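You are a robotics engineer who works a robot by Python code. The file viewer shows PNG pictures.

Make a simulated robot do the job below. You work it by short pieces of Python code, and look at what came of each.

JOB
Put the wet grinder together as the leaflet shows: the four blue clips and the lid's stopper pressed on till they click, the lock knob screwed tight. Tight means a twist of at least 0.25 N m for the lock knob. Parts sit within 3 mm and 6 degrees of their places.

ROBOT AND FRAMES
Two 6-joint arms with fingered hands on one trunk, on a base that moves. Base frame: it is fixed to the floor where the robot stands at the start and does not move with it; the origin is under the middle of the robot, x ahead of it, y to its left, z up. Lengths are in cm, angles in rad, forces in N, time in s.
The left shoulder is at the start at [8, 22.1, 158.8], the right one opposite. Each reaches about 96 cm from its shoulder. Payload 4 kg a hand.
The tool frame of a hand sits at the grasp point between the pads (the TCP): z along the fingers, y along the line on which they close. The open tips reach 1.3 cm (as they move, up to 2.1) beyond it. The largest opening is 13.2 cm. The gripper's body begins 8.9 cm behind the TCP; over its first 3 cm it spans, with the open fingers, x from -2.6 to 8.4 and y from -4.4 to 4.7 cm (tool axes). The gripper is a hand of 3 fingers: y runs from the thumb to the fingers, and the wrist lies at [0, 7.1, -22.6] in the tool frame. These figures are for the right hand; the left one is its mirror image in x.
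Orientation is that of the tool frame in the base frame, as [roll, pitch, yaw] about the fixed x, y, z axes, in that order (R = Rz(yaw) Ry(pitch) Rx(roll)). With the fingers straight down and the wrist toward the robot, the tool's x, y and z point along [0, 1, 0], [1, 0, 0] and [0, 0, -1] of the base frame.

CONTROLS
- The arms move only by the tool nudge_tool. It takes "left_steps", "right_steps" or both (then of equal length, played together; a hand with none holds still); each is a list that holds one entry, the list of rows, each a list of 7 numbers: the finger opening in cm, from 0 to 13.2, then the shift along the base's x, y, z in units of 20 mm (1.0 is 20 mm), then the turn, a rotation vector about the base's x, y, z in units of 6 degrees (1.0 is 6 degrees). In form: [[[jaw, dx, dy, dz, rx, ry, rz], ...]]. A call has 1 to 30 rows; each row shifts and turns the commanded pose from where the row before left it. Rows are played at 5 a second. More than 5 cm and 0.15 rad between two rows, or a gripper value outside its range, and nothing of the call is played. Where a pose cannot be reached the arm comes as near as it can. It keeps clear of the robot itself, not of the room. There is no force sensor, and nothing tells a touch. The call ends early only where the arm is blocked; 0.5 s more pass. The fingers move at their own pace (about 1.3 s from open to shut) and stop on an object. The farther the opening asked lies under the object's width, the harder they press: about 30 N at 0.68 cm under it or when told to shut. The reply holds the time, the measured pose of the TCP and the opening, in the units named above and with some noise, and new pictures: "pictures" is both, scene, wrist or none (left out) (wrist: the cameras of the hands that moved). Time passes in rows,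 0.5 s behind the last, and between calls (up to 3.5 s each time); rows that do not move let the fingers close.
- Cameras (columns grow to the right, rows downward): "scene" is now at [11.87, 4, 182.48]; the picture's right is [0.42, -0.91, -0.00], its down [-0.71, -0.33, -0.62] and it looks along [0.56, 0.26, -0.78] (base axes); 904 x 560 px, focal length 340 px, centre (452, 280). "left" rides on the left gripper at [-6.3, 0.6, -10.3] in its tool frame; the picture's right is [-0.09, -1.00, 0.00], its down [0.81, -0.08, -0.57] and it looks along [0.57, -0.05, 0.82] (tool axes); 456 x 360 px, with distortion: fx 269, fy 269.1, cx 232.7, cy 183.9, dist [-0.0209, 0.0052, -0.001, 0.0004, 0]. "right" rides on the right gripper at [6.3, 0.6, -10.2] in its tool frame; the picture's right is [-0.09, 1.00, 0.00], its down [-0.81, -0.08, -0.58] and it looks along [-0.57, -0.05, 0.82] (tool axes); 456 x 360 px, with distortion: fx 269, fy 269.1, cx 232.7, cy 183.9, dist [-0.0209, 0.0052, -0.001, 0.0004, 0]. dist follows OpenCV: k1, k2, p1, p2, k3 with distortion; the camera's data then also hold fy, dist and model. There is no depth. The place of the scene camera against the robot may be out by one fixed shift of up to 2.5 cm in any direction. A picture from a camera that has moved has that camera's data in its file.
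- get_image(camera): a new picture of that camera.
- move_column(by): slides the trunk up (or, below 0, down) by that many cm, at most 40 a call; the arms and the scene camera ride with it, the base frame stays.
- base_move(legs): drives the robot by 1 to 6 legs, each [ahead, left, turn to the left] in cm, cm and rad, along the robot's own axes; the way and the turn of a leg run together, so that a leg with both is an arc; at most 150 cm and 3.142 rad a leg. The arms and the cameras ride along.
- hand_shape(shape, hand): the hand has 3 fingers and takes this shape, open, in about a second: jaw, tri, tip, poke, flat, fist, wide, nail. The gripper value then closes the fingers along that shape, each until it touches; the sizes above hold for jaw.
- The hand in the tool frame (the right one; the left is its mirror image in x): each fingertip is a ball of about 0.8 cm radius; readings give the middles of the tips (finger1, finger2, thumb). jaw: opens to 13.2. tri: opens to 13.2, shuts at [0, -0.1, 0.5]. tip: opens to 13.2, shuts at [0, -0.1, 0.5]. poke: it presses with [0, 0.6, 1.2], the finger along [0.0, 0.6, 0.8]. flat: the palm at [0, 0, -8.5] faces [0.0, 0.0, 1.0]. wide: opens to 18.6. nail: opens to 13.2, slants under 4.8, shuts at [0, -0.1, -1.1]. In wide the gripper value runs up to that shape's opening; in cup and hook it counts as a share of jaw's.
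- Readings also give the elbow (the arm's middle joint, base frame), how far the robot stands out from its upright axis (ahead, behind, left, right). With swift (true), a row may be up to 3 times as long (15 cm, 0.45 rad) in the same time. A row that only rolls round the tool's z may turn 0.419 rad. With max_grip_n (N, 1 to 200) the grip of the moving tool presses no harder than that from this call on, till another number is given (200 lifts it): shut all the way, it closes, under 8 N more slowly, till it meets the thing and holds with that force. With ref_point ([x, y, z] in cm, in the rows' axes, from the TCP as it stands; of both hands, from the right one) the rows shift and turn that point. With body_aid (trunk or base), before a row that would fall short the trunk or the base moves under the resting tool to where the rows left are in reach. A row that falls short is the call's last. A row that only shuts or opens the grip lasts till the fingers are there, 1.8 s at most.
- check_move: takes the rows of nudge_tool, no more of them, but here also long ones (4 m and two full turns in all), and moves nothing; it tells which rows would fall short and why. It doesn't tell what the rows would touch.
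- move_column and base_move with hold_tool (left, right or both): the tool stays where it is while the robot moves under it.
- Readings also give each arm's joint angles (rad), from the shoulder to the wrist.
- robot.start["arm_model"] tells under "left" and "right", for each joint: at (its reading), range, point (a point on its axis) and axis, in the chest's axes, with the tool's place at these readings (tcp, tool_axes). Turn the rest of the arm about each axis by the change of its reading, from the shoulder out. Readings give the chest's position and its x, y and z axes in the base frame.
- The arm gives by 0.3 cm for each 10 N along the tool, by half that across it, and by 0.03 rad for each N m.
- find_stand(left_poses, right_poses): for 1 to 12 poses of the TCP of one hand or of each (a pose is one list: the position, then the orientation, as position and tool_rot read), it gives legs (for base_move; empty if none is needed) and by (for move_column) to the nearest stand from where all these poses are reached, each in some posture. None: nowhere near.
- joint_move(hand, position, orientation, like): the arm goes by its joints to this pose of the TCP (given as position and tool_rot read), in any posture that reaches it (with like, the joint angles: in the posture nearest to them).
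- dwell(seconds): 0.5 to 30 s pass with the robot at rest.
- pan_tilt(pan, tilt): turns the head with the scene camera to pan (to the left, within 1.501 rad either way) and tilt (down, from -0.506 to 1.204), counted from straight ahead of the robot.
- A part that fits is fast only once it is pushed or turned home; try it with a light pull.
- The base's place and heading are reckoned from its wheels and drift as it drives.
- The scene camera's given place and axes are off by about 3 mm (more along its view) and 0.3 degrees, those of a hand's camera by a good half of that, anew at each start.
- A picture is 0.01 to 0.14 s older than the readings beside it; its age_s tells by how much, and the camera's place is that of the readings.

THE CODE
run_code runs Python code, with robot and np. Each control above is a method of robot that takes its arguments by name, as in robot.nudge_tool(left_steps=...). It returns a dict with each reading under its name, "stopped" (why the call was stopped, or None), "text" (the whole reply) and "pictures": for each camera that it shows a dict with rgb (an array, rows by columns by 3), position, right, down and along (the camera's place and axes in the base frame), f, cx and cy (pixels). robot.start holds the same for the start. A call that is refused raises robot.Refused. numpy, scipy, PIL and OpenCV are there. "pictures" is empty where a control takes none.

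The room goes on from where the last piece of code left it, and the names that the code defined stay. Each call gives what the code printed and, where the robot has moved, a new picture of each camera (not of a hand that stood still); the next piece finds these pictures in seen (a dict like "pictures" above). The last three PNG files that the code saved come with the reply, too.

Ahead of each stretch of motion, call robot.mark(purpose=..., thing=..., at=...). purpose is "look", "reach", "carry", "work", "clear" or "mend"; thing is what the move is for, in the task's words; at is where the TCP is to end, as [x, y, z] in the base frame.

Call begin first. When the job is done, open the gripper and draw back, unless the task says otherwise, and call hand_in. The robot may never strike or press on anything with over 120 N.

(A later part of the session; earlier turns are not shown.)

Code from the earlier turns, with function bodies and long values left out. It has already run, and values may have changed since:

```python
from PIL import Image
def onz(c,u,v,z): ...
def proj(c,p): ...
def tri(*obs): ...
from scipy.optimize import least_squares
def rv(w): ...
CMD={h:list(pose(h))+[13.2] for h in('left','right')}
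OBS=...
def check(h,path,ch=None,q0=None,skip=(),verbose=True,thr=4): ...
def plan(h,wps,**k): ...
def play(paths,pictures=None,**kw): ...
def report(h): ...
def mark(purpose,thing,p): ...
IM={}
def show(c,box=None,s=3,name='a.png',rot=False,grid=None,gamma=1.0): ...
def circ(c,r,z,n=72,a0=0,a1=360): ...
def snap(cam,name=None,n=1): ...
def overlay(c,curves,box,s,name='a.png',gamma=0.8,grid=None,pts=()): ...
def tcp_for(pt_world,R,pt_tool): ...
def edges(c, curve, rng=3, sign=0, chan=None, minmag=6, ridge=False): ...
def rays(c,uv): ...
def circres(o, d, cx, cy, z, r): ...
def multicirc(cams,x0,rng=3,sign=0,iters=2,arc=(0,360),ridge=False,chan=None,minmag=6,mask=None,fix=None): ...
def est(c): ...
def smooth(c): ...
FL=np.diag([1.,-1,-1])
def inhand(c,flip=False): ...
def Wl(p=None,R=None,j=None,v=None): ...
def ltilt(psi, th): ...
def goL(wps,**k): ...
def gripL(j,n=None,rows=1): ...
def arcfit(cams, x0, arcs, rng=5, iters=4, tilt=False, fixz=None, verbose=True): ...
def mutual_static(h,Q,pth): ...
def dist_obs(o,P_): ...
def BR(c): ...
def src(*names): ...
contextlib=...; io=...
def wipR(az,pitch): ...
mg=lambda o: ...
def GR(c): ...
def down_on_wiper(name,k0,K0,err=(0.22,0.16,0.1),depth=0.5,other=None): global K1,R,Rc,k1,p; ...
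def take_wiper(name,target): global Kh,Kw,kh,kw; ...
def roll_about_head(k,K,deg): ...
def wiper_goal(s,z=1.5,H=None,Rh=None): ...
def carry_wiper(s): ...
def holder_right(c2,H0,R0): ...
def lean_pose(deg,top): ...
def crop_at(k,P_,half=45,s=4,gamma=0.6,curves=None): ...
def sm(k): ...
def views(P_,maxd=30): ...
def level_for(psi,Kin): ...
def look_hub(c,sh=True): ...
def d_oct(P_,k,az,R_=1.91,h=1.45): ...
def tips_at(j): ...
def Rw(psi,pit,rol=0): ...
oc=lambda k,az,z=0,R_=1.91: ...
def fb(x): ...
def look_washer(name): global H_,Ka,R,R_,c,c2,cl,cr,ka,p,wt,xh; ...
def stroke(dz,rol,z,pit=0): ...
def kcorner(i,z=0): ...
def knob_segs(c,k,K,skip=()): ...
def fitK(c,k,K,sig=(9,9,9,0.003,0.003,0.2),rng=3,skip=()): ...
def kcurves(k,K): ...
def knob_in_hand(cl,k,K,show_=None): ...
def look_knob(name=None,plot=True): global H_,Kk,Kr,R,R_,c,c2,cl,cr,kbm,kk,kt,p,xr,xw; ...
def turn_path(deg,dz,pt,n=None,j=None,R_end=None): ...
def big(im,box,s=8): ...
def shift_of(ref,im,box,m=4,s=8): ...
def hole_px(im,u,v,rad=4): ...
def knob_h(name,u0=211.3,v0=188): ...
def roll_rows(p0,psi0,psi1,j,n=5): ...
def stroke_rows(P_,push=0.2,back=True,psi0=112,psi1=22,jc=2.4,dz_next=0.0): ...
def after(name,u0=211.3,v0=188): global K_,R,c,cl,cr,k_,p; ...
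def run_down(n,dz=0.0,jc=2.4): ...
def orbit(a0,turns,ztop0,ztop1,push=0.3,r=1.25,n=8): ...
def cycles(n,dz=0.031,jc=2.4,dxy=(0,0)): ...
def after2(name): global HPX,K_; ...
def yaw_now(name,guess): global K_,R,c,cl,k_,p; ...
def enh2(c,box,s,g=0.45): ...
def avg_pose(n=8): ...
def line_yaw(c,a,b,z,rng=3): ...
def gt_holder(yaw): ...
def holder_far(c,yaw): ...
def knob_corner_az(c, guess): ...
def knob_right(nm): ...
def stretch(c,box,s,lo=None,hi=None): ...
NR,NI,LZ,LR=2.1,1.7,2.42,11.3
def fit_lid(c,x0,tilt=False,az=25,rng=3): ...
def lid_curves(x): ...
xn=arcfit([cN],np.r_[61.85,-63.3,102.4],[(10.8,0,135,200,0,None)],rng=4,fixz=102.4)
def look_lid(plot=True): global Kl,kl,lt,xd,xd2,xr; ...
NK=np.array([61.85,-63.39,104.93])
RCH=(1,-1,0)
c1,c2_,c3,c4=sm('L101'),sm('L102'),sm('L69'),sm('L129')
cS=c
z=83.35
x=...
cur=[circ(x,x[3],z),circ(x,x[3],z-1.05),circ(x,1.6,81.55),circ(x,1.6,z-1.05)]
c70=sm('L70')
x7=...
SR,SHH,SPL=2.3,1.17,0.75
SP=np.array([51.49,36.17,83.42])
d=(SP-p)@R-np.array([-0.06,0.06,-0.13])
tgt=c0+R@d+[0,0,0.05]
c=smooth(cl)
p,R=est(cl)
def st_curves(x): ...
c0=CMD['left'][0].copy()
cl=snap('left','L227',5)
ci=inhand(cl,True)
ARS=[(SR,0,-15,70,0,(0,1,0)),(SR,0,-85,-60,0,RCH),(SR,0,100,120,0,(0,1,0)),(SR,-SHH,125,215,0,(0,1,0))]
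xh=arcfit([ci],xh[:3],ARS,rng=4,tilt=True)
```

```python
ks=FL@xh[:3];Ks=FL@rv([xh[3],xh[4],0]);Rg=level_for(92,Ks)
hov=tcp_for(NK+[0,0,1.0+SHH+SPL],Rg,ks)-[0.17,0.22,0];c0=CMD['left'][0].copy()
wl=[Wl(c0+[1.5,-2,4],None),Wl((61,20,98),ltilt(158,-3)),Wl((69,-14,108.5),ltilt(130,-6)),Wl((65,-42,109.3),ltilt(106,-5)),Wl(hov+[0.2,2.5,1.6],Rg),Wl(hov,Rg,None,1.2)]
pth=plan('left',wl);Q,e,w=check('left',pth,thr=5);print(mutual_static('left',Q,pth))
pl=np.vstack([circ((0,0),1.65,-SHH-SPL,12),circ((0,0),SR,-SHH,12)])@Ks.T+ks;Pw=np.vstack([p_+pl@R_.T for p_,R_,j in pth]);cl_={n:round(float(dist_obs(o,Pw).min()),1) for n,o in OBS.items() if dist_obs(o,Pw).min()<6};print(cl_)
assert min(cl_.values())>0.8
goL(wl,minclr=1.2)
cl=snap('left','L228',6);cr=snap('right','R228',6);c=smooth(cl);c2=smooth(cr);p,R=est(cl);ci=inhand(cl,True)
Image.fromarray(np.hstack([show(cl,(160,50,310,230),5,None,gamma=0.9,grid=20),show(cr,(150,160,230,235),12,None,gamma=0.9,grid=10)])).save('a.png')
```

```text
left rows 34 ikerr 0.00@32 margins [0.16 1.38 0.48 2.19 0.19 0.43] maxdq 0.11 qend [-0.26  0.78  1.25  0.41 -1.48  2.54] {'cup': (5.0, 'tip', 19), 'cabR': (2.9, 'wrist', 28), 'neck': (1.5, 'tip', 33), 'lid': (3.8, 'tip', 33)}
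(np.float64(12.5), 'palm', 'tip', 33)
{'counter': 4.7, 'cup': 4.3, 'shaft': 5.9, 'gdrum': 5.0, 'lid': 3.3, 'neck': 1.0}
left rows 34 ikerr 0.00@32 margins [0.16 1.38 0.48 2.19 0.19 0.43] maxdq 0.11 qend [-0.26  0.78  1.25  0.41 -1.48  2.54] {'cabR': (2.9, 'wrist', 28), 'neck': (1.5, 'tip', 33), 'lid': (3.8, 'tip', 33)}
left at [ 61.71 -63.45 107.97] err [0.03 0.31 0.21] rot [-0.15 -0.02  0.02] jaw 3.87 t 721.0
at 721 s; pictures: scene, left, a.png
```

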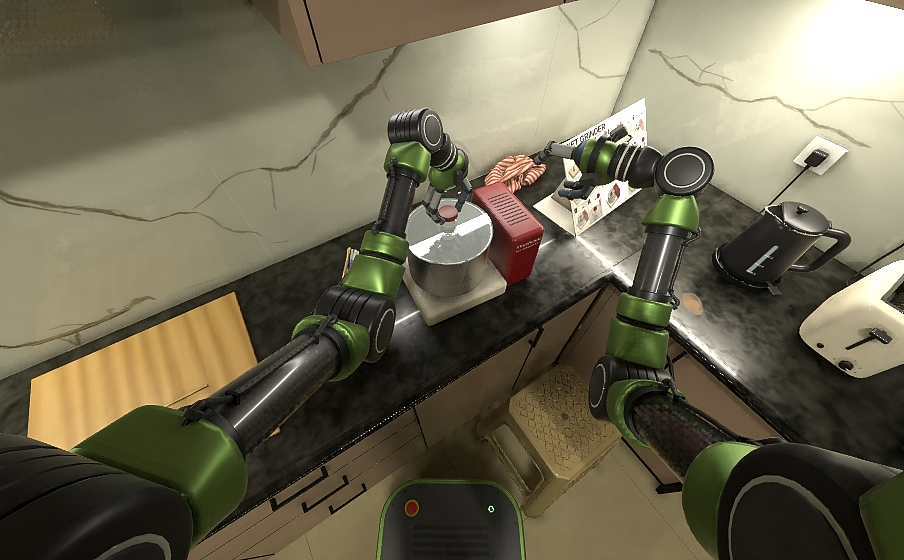

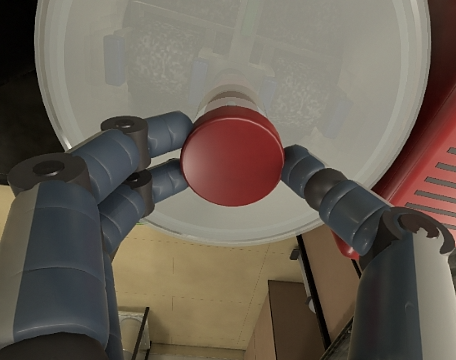

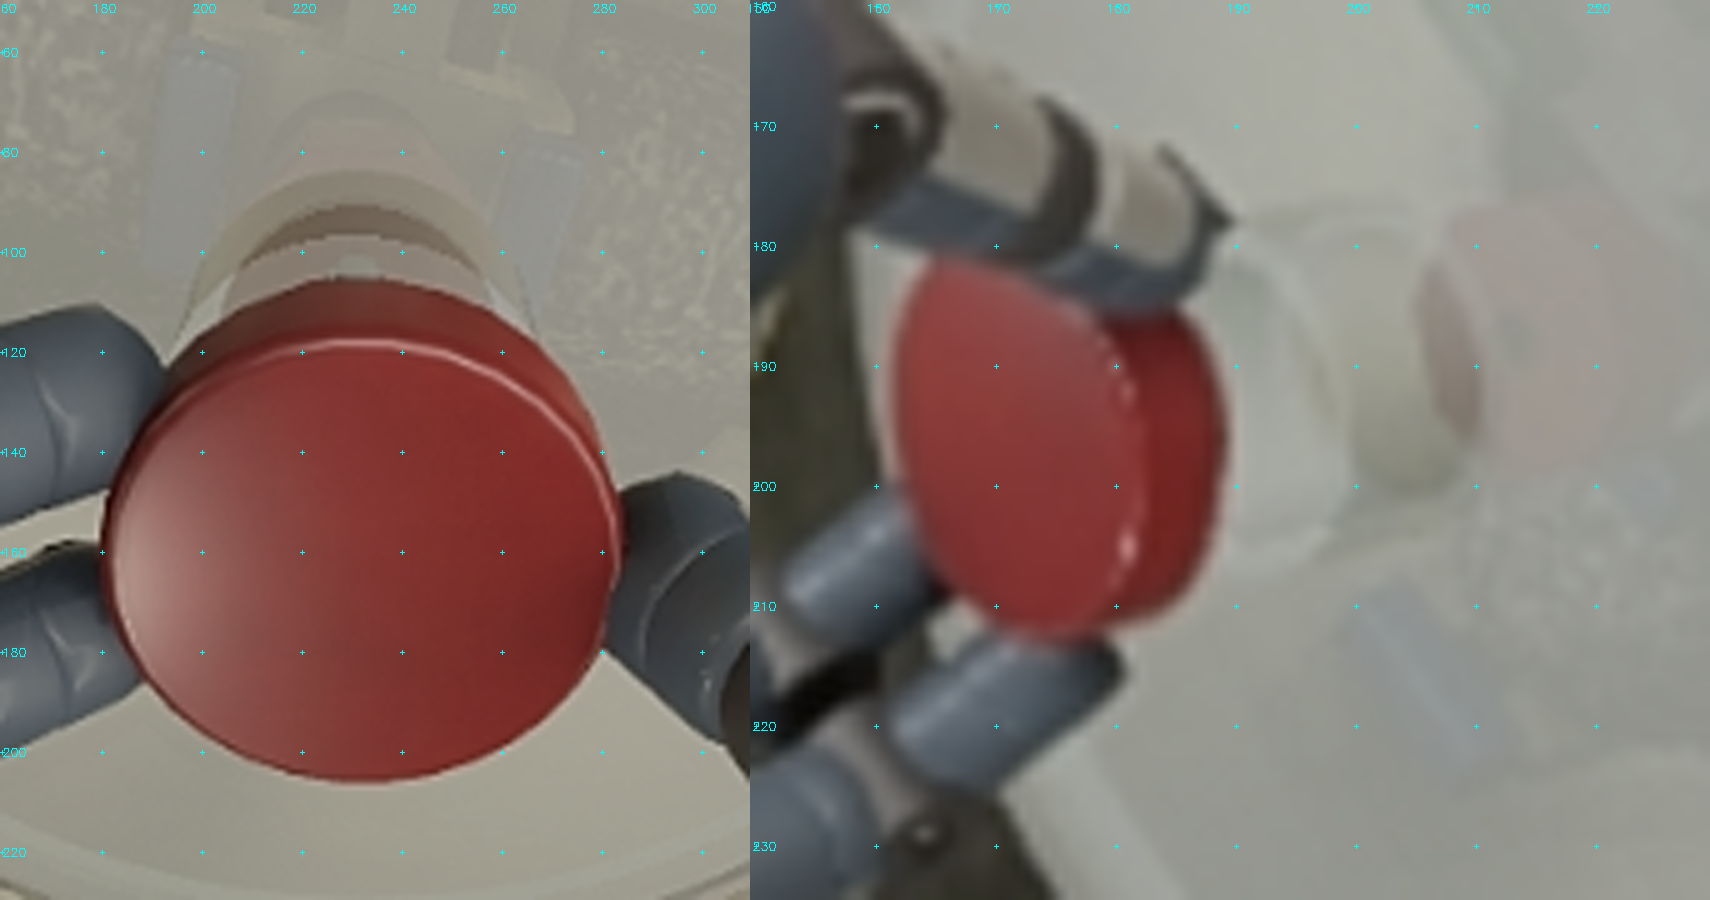

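```python
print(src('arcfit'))
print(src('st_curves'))
print(ARS, ks, xh, NK, NI, NR, LR, LZ)
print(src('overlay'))
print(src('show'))
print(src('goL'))
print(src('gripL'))
report('left')
```

```text
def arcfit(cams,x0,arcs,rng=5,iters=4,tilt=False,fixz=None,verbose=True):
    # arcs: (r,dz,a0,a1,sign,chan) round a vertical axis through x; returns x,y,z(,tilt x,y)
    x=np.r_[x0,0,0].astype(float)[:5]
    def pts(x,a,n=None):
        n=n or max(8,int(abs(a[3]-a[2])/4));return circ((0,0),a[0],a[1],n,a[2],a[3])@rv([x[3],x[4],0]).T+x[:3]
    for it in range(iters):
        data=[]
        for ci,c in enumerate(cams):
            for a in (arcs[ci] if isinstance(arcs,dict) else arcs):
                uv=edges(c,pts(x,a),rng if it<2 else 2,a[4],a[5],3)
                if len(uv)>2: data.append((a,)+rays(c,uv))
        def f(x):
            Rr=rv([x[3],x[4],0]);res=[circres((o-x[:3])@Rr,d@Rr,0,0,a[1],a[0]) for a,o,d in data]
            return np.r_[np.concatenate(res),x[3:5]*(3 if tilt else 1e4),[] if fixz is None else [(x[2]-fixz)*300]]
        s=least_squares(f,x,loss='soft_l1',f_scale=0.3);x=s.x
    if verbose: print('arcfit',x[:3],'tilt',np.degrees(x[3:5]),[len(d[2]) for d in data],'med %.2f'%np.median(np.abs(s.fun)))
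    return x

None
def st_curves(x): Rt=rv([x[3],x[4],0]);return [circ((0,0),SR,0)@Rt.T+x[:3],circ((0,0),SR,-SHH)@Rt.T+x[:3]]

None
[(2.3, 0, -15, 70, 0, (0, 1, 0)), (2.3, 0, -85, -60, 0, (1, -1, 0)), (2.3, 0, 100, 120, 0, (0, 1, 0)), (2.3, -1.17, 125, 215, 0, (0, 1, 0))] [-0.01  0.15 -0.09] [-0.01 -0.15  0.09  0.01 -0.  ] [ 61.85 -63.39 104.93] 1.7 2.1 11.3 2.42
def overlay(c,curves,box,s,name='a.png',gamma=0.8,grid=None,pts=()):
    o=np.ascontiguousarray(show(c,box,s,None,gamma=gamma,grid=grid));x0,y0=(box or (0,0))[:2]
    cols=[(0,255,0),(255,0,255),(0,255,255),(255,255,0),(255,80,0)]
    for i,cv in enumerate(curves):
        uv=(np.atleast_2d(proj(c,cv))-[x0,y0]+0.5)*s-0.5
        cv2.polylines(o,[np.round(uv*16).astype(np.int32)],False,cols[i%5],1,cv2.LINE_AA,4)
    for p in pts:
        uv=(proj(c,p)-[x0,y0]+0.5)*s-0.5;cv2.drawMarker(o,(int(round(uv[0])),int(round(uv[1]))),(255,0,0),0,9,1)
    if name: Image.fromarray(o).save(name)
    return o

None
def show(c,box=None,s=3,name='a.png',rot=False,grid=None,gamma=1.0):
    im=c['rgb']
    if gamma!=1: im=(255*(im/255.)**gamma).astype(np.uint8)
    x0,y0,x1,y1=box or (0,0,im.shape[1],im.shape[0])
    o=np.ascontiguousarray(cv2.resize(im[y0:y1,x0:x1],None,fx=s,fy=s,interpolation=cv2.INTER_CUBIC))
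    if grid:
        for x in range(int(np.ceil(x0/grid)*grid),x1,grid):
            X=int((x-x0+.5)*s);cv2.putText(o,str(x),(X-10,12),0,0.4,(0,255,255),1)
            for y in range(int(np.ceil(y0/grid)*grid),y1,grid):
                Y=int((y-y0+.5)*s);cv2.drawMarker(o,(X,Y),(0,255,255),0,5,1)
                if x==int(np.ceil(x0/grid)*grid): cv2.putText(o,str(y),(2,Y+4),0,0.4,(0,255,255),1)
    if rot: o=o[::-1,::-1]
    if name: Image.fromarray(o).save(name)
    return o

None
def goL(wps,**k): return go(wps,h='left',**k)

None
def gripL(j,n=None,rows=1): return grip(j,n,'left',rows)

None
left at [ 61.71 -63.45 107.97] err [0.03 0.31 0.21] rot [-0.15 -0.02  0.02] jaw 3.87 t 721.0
at 721 s; pictures: none, as the robot has not moved
```

```python
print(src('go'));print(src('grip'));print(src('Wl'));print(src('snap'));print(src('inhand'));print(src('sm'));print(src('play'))
print(p,R,FL)
xh=arcfit([ci],xh[:3],ARS,rng=4,tilt=True);ks=FL@xh[:3];print(ks)
S=p+R@ks;print('stopper top',S)
NKc=[circ(NK[:2],NR,NK[2]),circ(NK[:2],NI,NK[2]),circ(NK[:2],LR,NK[2]-LZ)]
Sc=[circ(S[:2],SR,S[2]),circ(S[:2],SR,S[2]-SHH),circ(S[:2],1.62,S[2]-SHH-SPL)]
overlay(c,NKc+Sc[:2],None,2.4,'a.png')
uv=proj(c2,NK).astype(int);print(uv)
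overlay(c2,NKc[:2]+Sc,(uv[0]-45,uv[1]-45,uv[0]+45,uv[1]+35),10,'b.png')
show(c2,(uv[0]-45,uv[1]-45,uv[0]+45,uv[1]+35),10,'c.png')
```

```text
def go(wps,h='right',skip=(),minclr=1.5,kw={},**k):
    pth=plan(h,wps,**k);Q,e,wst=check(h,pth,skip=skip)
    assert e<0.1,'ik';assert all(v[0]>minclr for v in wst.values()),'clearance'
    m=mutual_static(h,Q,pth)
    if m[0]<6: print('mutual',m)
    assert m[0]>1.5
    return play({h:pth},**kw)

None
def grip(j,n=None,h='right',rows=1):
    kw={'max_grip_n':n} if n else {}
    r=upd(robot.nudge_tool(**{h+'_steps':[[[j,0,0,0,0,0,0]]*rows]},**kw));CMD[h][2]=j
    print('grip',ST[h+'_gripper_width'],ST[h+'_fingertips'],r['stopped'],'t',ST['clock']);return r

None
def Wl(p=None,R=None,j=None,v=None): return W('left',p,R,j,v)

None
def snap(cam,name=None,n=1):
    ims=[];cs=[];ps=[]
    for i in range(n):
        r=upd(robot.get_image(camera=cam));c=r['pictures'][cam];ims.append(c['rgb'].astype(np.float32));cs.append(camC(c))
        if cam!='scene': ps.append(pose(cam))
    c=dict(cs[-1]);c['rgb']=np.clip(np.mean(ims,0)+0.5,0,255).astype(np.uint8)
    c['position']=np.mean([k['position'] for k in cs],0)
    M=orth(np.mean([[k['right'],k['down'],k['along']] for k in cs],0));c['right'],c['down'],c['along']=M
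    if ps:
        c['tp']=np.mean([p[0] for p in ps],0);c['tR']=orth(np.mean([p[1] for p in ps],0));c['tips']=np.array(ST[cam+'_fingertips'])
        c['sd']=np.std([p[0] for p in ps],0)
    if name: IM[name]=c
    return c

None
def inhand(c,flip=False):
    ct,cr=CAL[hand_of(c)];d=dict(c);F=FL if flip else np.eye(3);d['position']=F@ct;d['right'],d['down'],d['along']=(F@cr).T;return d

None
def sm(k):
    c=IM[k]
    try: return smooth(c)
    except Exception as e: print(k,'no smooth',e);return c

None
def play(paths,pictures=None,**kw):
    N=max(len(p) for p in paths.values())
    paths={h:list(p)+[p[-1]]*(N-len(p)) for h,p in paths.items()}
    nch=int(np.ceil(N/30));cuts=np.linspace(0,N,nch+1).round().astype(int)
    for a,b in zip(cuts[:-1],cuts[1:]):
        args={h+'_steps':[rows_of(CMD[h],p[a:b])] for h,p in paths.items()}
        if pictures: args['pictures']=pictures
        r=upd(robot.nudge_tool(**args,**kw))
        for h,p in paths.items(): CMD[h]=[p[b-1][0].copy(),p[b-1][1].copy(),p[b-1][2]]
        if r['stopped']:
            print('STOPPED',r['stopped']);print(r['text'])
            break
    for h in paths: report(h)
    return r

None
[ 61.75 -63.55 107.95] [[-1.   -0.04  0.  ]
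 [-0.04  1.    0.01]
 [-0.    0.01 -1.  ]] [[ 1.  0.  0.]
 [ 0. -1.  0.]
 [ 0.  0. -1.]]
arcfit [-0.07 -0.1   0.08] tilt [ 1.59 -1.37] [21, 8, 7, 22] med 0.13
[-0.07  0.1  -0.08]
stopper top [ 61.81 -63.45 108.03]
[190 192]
at 721 s; pictures: a.png, b.png, c.png
```

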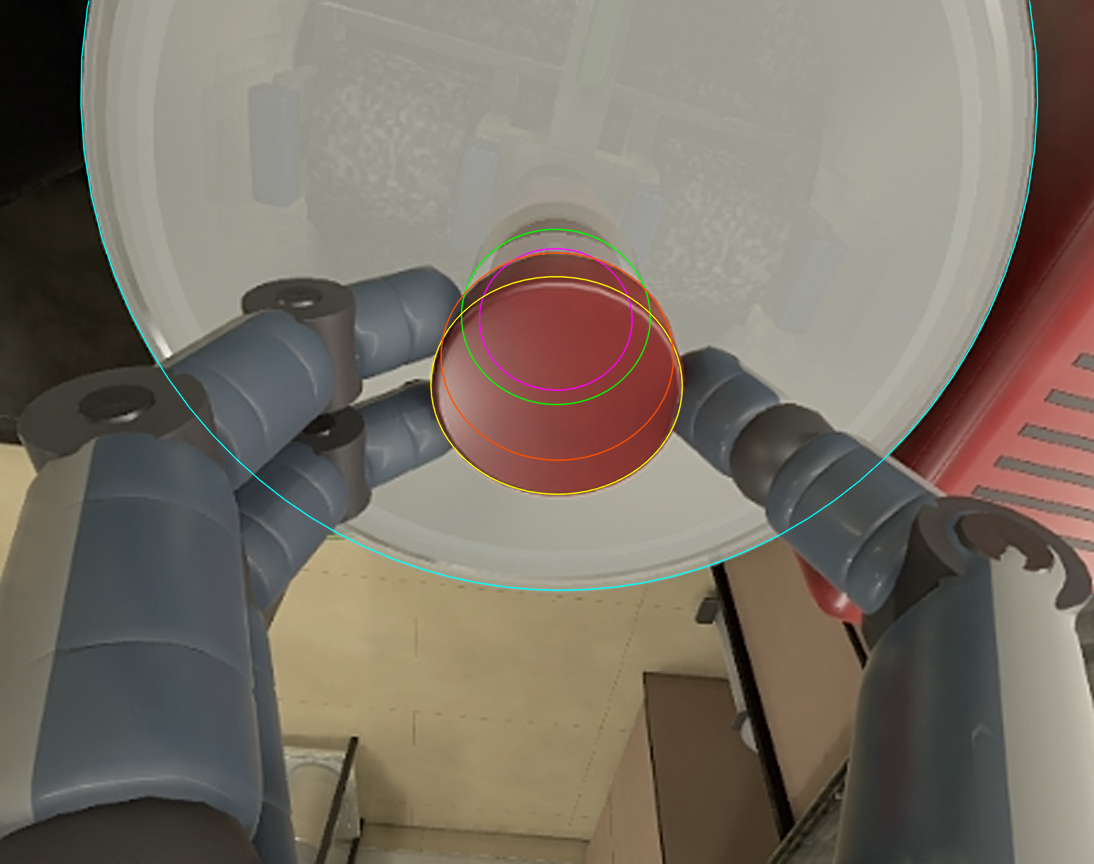

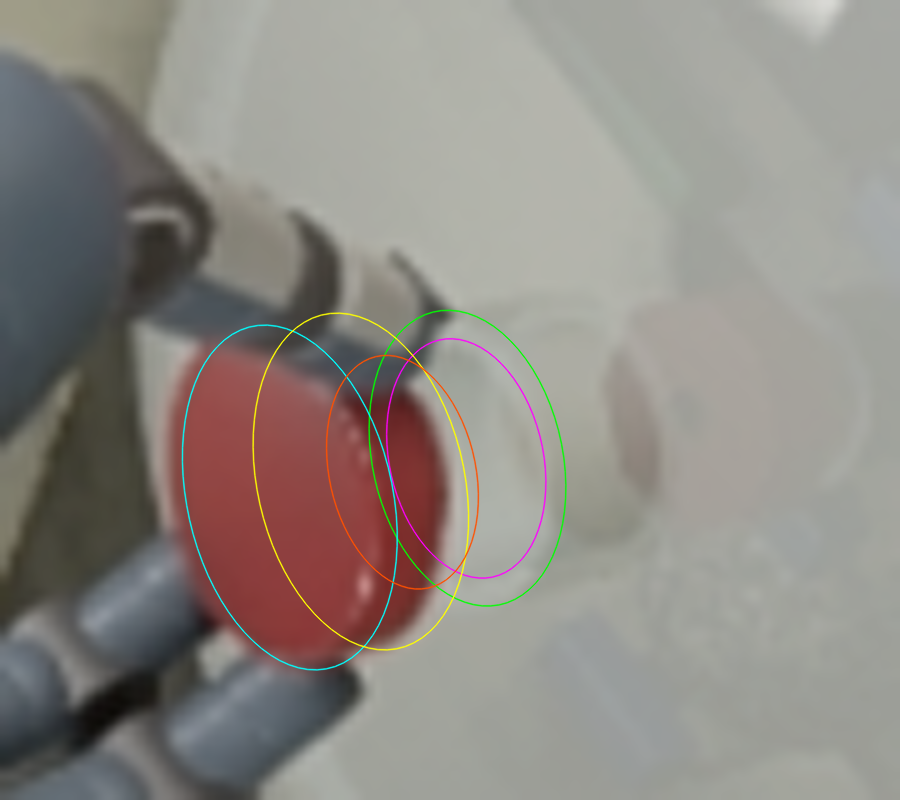

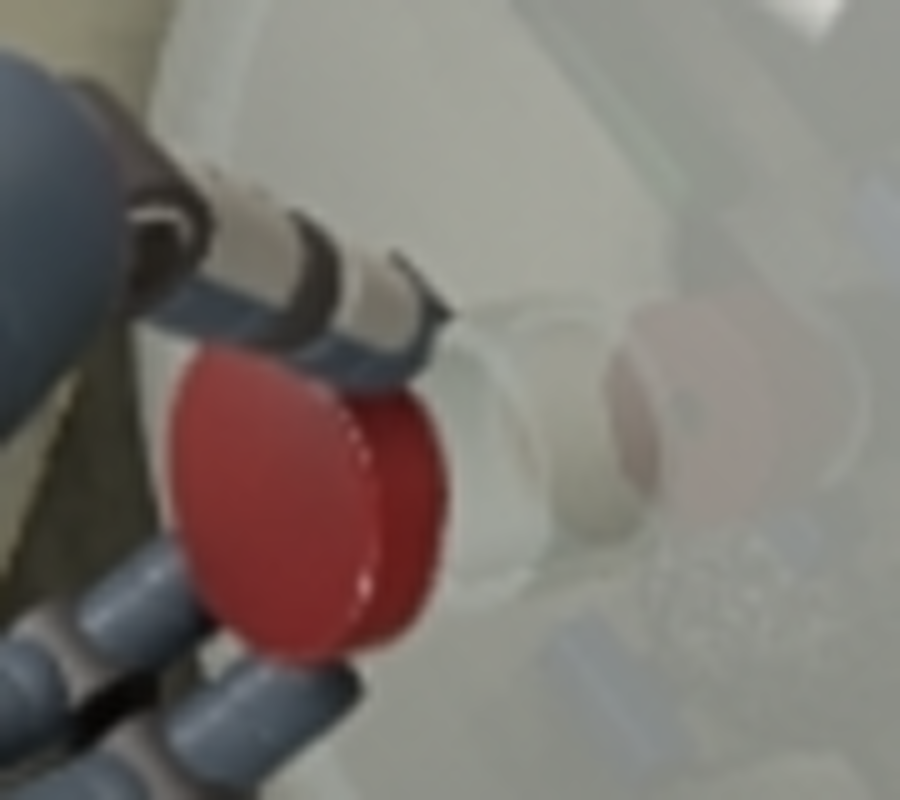

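```python
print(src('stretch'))
def st2(c,box,lo,hi,s,curves=(),name='a.png'):
    d=dict(c);d['rgb']=np.clip((c['rgb'].astype(float)-lo)/(hi-lo)*255,0,255).astype(np.uint8)
    return overlay(d,curves,box,s,name,gamma=1.0)
box=(180,60,290,150)
print(c['rgb'][70:110,232])
st2(c,box,80,160,9,(),'a.png')
st2(c,box,80,160,9,NKc[:2]+[circ(NK[:2],NR,NK[2]-LZ+0.0),circ(NK[:2],NI,NK[2]-LZ)],'b.png')
st2(c2,(uv[0]-45,uv[1]-45,uv[0]+45,uv[1]+35),110,175,10,(),'c.png')
```

```text
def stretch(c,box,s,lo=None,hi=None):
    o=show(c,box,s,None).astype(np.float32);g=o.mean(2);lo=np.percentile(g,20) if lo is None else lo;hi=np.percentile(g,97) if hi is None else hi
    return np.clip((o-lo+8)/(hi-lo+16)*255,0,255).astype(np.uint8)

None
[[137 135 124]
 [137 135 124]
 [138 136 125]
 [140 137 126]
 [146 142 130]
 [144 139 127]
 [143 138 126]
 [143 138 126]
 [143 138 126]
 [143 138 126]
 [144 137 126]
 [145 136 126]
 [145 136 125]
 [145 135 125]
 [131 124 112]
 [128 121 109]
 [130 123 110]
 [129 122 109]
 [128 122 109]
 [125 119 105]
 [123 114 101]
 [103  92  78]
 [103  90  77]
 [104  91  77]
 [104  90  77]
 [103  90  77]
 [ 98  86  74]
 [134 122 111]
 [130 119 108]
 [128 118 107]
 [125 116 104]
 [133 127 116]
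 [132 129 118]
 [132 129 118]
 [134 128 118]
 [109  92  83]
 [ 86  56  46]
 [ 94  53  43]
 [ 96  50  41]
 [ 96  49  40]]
at 721 s; pictures: a.png, b.png, c.png
```

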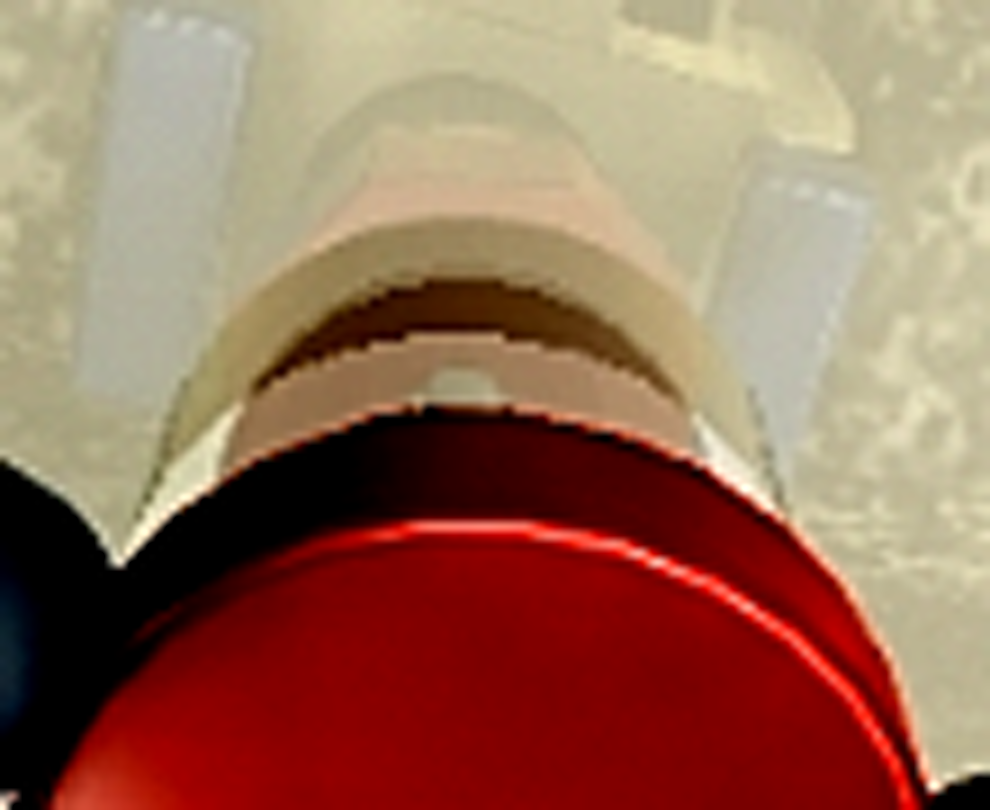

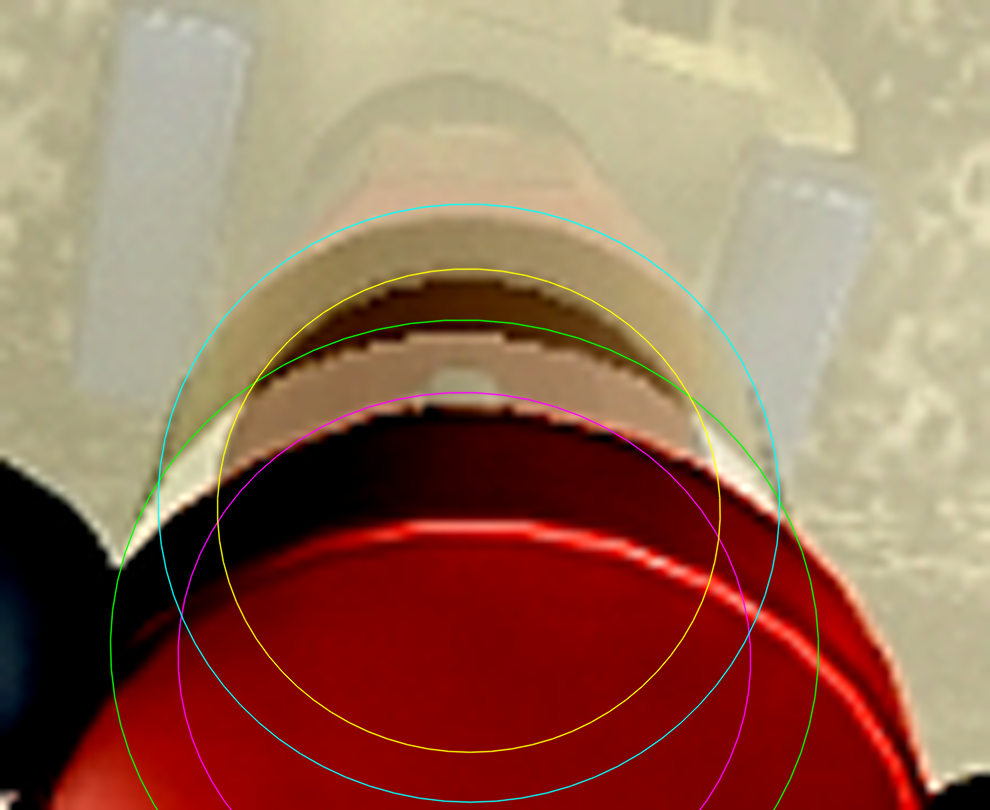

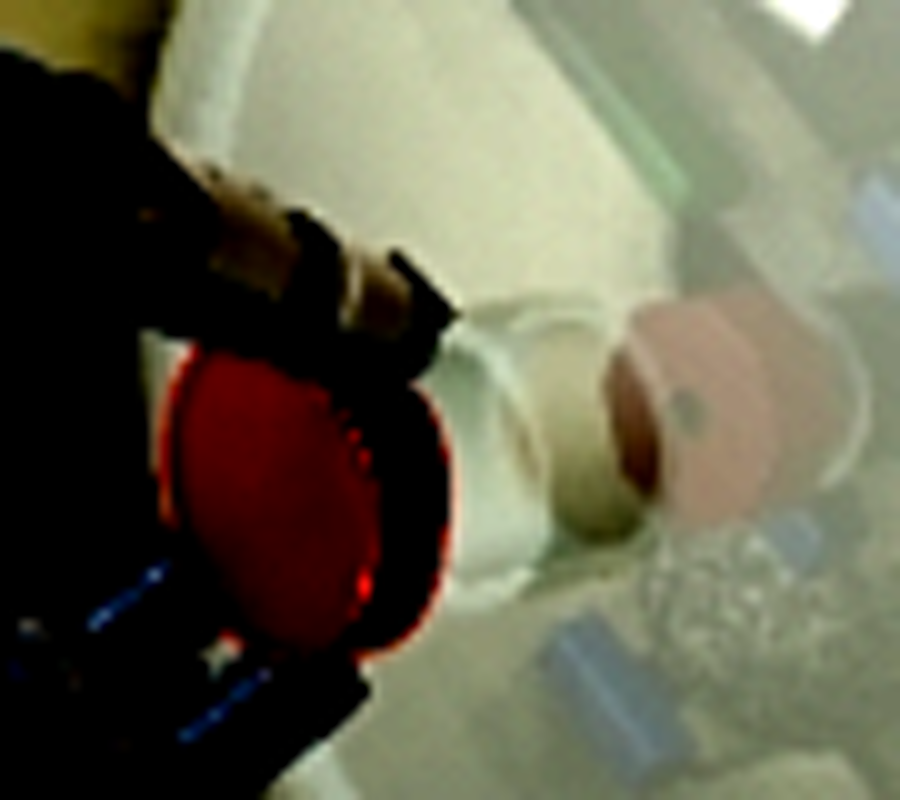

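```python
aN=[(NR,0,145,215,0,None),(NR,-LZ,135,225,0,None),(NI,-LZ,150,210,0,None)]
xn=arcfit([c],NK,aN,rng=2.5,fixz=NK[2])
xn2=arcfit([c],NK,aN,rng=2.5)
aL=[(LR,-LZ,-25,30,0,None),(LR,-LZ,70,130,0,None),(LR,-LZ,230,290,0,None)]
xl=arcfit([c],NK,aL,rng=3,tilt=False)
xl2=arcfit([c],NK,aL+aN,rng=3,tilt=True)
xh0=arcfit([ci],xh[:3],ARS,rng=3,tilt=False)
xS=arcfit([c],S,[(r,dz,180-a1,180-a0,s_,ch) for r,dz,a0,a1,s_,ch in ARS],rng=3,tilt=False)
print('S',S,p+R@(FL@xh0[:3]))
st2(c,box,80,160,9,[circ(xn[:2],NR,xn[2]),circ(xn[:2],NR,xn[2]-LZ),circ(xn[:2],NI,xn[2]-LZ)],'b.png')
overlay(ci,st_curves(xh)+st_curves(xh0),(160,90,305,220),7,'a.png')
print(c['tips'],CMD['left'])
```

```text
Traceback (most recent call last):
  File "code399", line 2, in <module>
    xn=arcfit([c],NK,aN,rng=2.5,fixz=NK[2])
  File "code86", line 16, in arcfit
    s=least_squares(f,x,loss='soft_l1',f_scale=0.3);x=s.x
  File "code86", line 15, in f
    return np.r_[np.concatenate(res),x[3:5]*(3 if tilt else 1e4),[] if fixz is None else [(x[2]-fixz)*300]]
                 ~~~~~~~~~~~~~~^^^^^
ValueError: need at least one array to concatenate
at 721 s; pictures: none, as the robot has not moved
```

```python
aN=[(NR,0,-40,40,0,None),(NR,-LZ,-45,45,0,None),(NI,-LZ,-35,35,0,None)]
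xn=arcfit([c],NK,aN,rng=2.5,fixz=NK[2])
xn2=arcfit([c],NK,aN,rng=2.5)
aL=[(LR,-LZ,165,205,0,None),(LR,-LZ,70,130,0,None),(LR,-LZ,230,290,0,None)]
xl=arcfit([c],NK,aL,rng=3,tilt=False)
xl2=arcfit([c],NK,aL+aN,rng=3,tilt=True)
xh0=arcfit([ci],xh[:3],ARS,rng=3,tilt=False)
print('S',S,p+R@(FL@xh0[:3]))
st2(c,box,80,160,9,[circ(xn[:2],NR,xn[2]),circ(xn[:2],NR,xn[2]-LZ),circ(xn[:2],NI,xn[2]-LZ)],'b.png')
overlay(ci,st_curves(xh)+st_curves(xh0),(160,90,305,220),7,'a.png')
print(c['tips'],CMD['left'])
```

```text
arcfit [ 61.78 -63.38 104.93] tilt [-0. -0.] [20, 20, 17] med 0.09
arcfit [ 61.76 -63.38 104.87] tilt [-0. -0.] [20, 20, 17] med 0.09
arcfit [ 61.77 -63.38 104.92] tilt [ 0. -0.] [10, 10, 11] med 0.10
arcfit [ 61.77 -63.38 104.93] tilt [-0.01  0.  ] [10, 10, 11, 20, 20, 17] med 0.10
arcfit [-0.06 -0.08  0.12] tilt [ 0. -0.] [21, 8, 8, 22] med 0.17
S [ 61.81 -63.45 108.03] [ 61.81 -63.47 108.07]
[[-1.23  2.74  0.46]
 [ 1.27  2.68  0.53]
 [ 0.02 -2.67  0.45]] [array([ 61.68, -63.76, 107.76]), array([[-1.  , -0.03,  0.  ],
       [-0.03,  1.  ,  0.01],
       [-0.  ,  0.01, -1.  ]]), 3.4]
at 721 s; pictures: b.png, a.png
```

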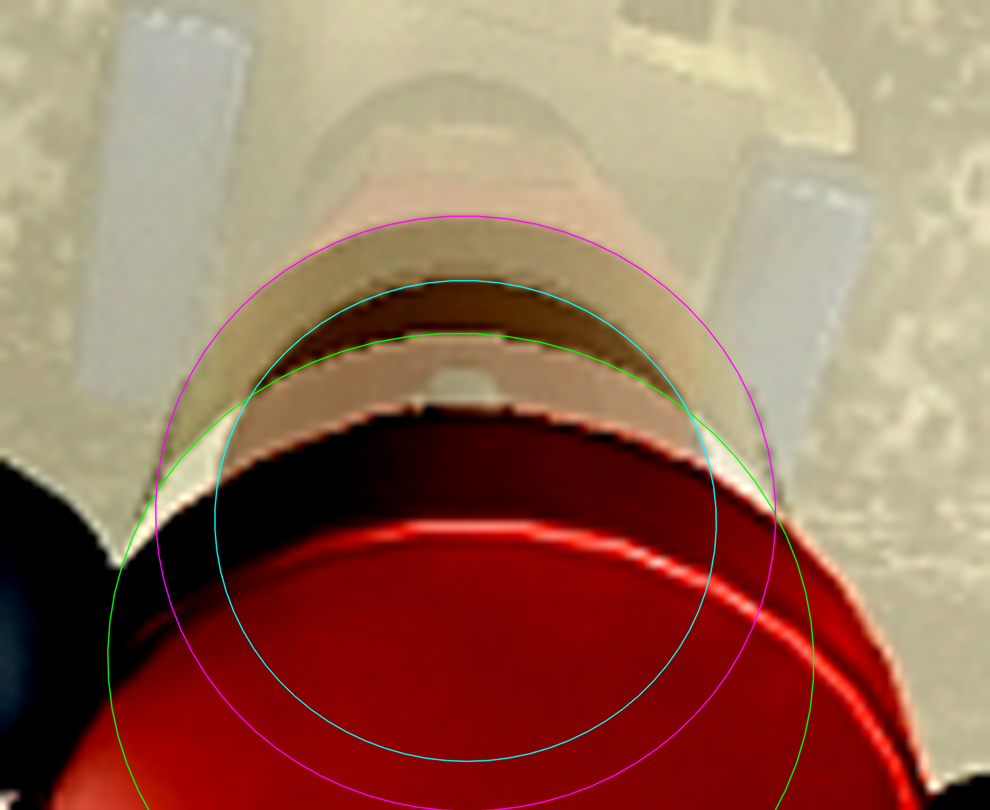

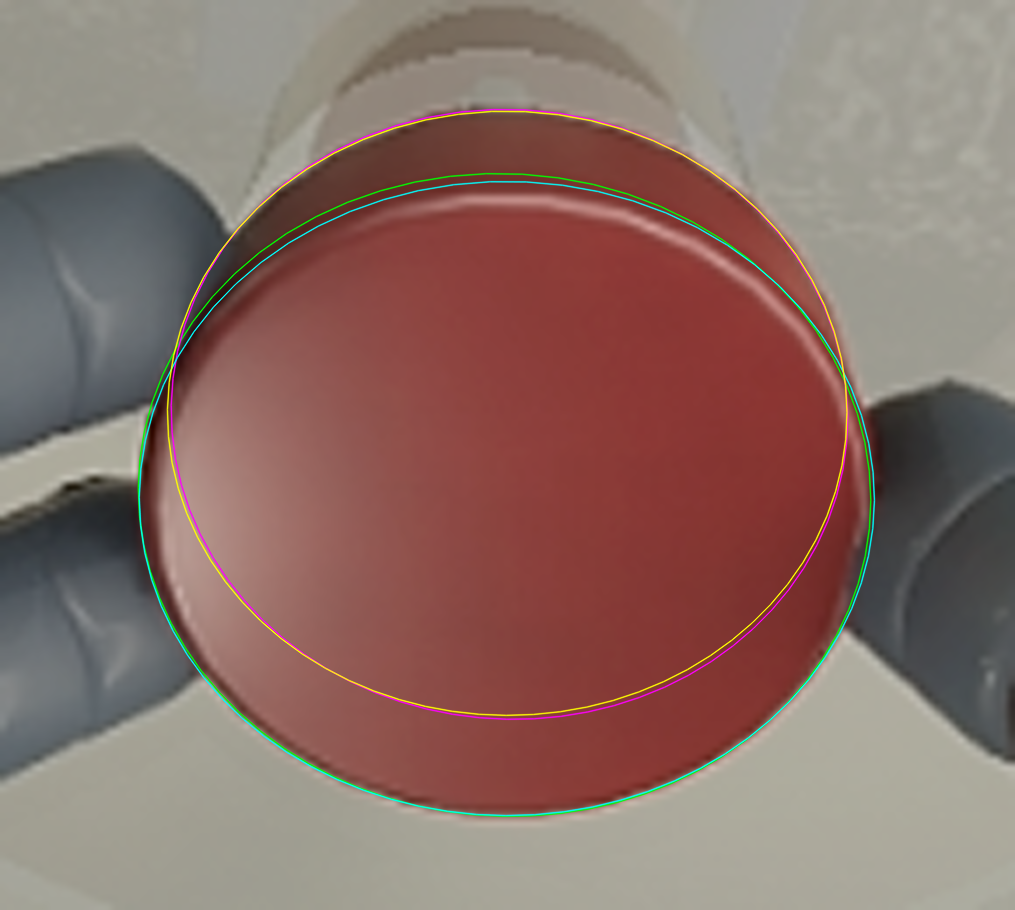

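```python
p0=CMD['left'][0].copy();R0=CMD['left'][1].copy()
mark('carry','stopper',p0+[-0.03,0.08,-1.7])
play({'left':[(p0+[-0.02,0.05,-0.45],R0,3.4),(p0+[-0.03,0.08,-0.9],R0,3.4),(p0+[-0.03,0.08,-1.25],R0,3.4),(p0+[-0.03,0.08,-1.5],R0,3.4),(p0+[-0.03,0.08,-1.7],R0,3.4)]})
def look(n):
    global c,c2,ci,p,R,xh,S,xl
    snap('left','L%d'%n,4);snap('right','R%d'%n,4);c=sm('L%d'%n);c2=sm('R%d'%n);ci=inhand(c,True);p,R=c['tp'],c['tR']
    xh=arcfit([ci],xh[:3],ARS,rng=4,tilt=True);S=p+R@(FL@xh[:3])
    xl=arcfit([c],np.r_[xl[:3]],aL,rng=4,tilt=False)
    print('tcp',p,'stopper',S,'neck',xl[:3],'diff',S-xl[:3])
    overlay(c,[circ(xl[:2],LR,xl[2]-LZ),circ(xl[:2],NR,xl[2]-LZ),circ(S[:2],SR,S[2]),circ(S[:2],SR,S[2]-SHH)],None,2.4,'a.png')
    show(c2,(uv[0]-45,uv[1]-45,uv[0]+45,uv[1]+35),10,'b.png')
look(229)
```

```text
left at [ 61.73 -63.54 106.1 ] err [0.08 0.14 0.04] rot [-0.15 -0.02  0.02] jaw 3.83 t 722.3
arcfit [-0.05 -0.1   0.06] tilt [ 1.96 -1.19] [21, 8, 7, 22] med 0.19
arcfit [ 61.79 -63.41 104.83] tilt [ 0. -0.] [10, 9, 13] med 0.08
tcp [ 61.73 -63.54 106.1 ] stopper [ 61.78 -63.44 106.16] neck [ 61.79 -63.41 104.83] diff [-0.01 -0.03  1.33]
at 722 s; pictures: scene, left, a.png, b.png
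```

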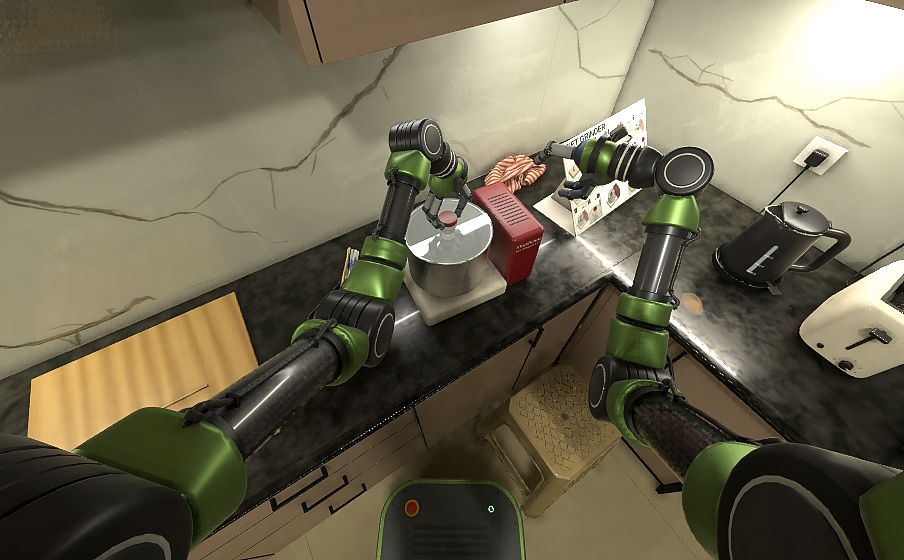

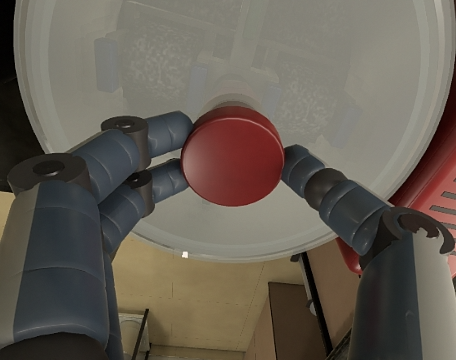

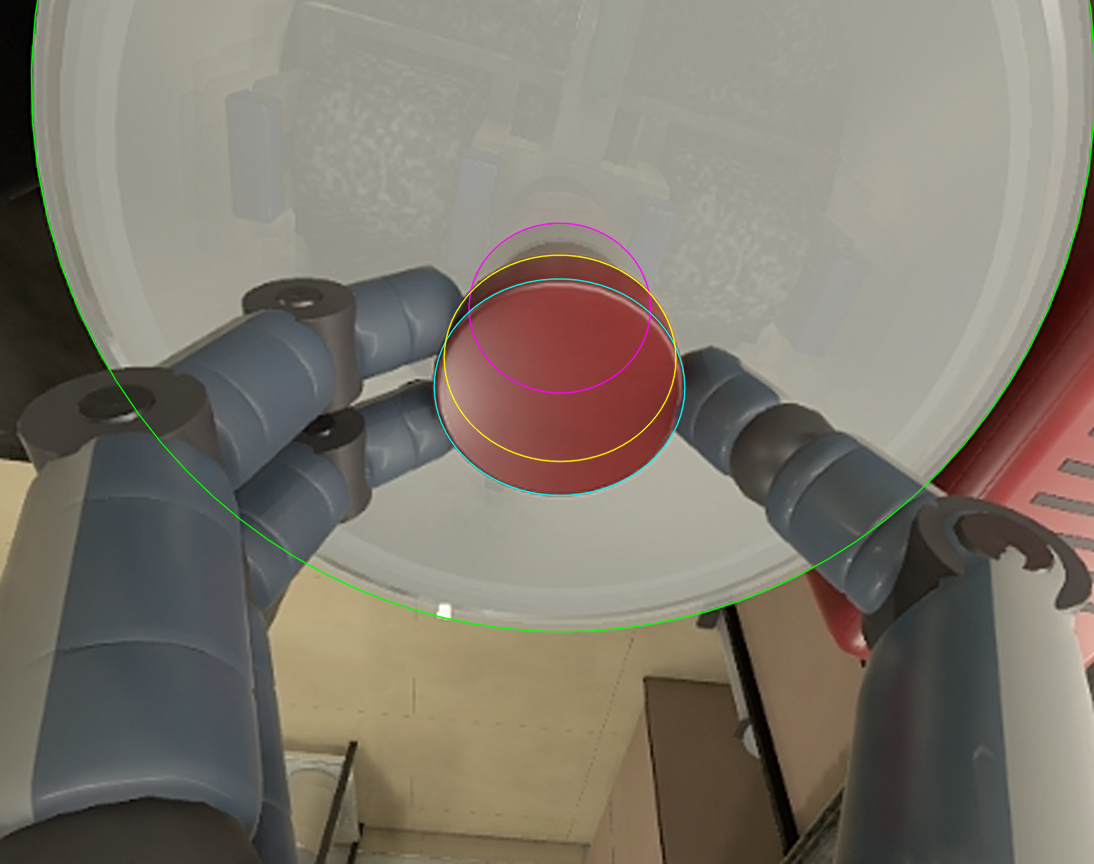

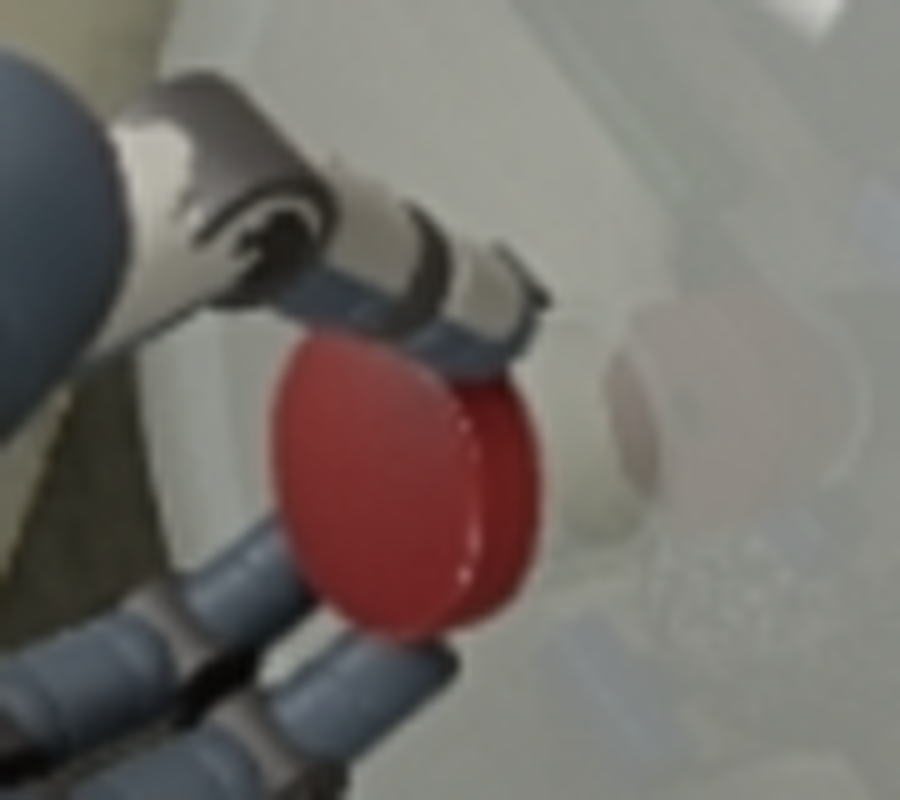

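```python
p1=CMD['left'][0].copy()
mark('work','stopper',p1+[0,0,-0.8])
play({'left':[(p1+[0,0,-d],R0,3.4) for d in (0.2,0.4,0.6,0.8,0.8)]})
look(230)
```

```text
left at [ 61.71 -63.46 105.84] err [0.06 0.22 0.58] rot [-0.26 -0.08  0.02] jaw 3.87 t 723.3
arcfit [-0.04 -0.08  0.15] tilt [ 1.36 -0.35] [21, 8, 8, 22] med 0.12
arcfit [ 61.76 -63.37 104.89] tilt [0. 0.] [10, 10, 13] med 0.14
tcp [ 61.71 -63.46 105.84] stopper [ 61.74 -63.39 105.99] neck [ 61.76 -63.37 104.89] diff [-0.02 -0.02  1.1 ]
at 723 s; pictures: scene, left, a.png, b.png
```

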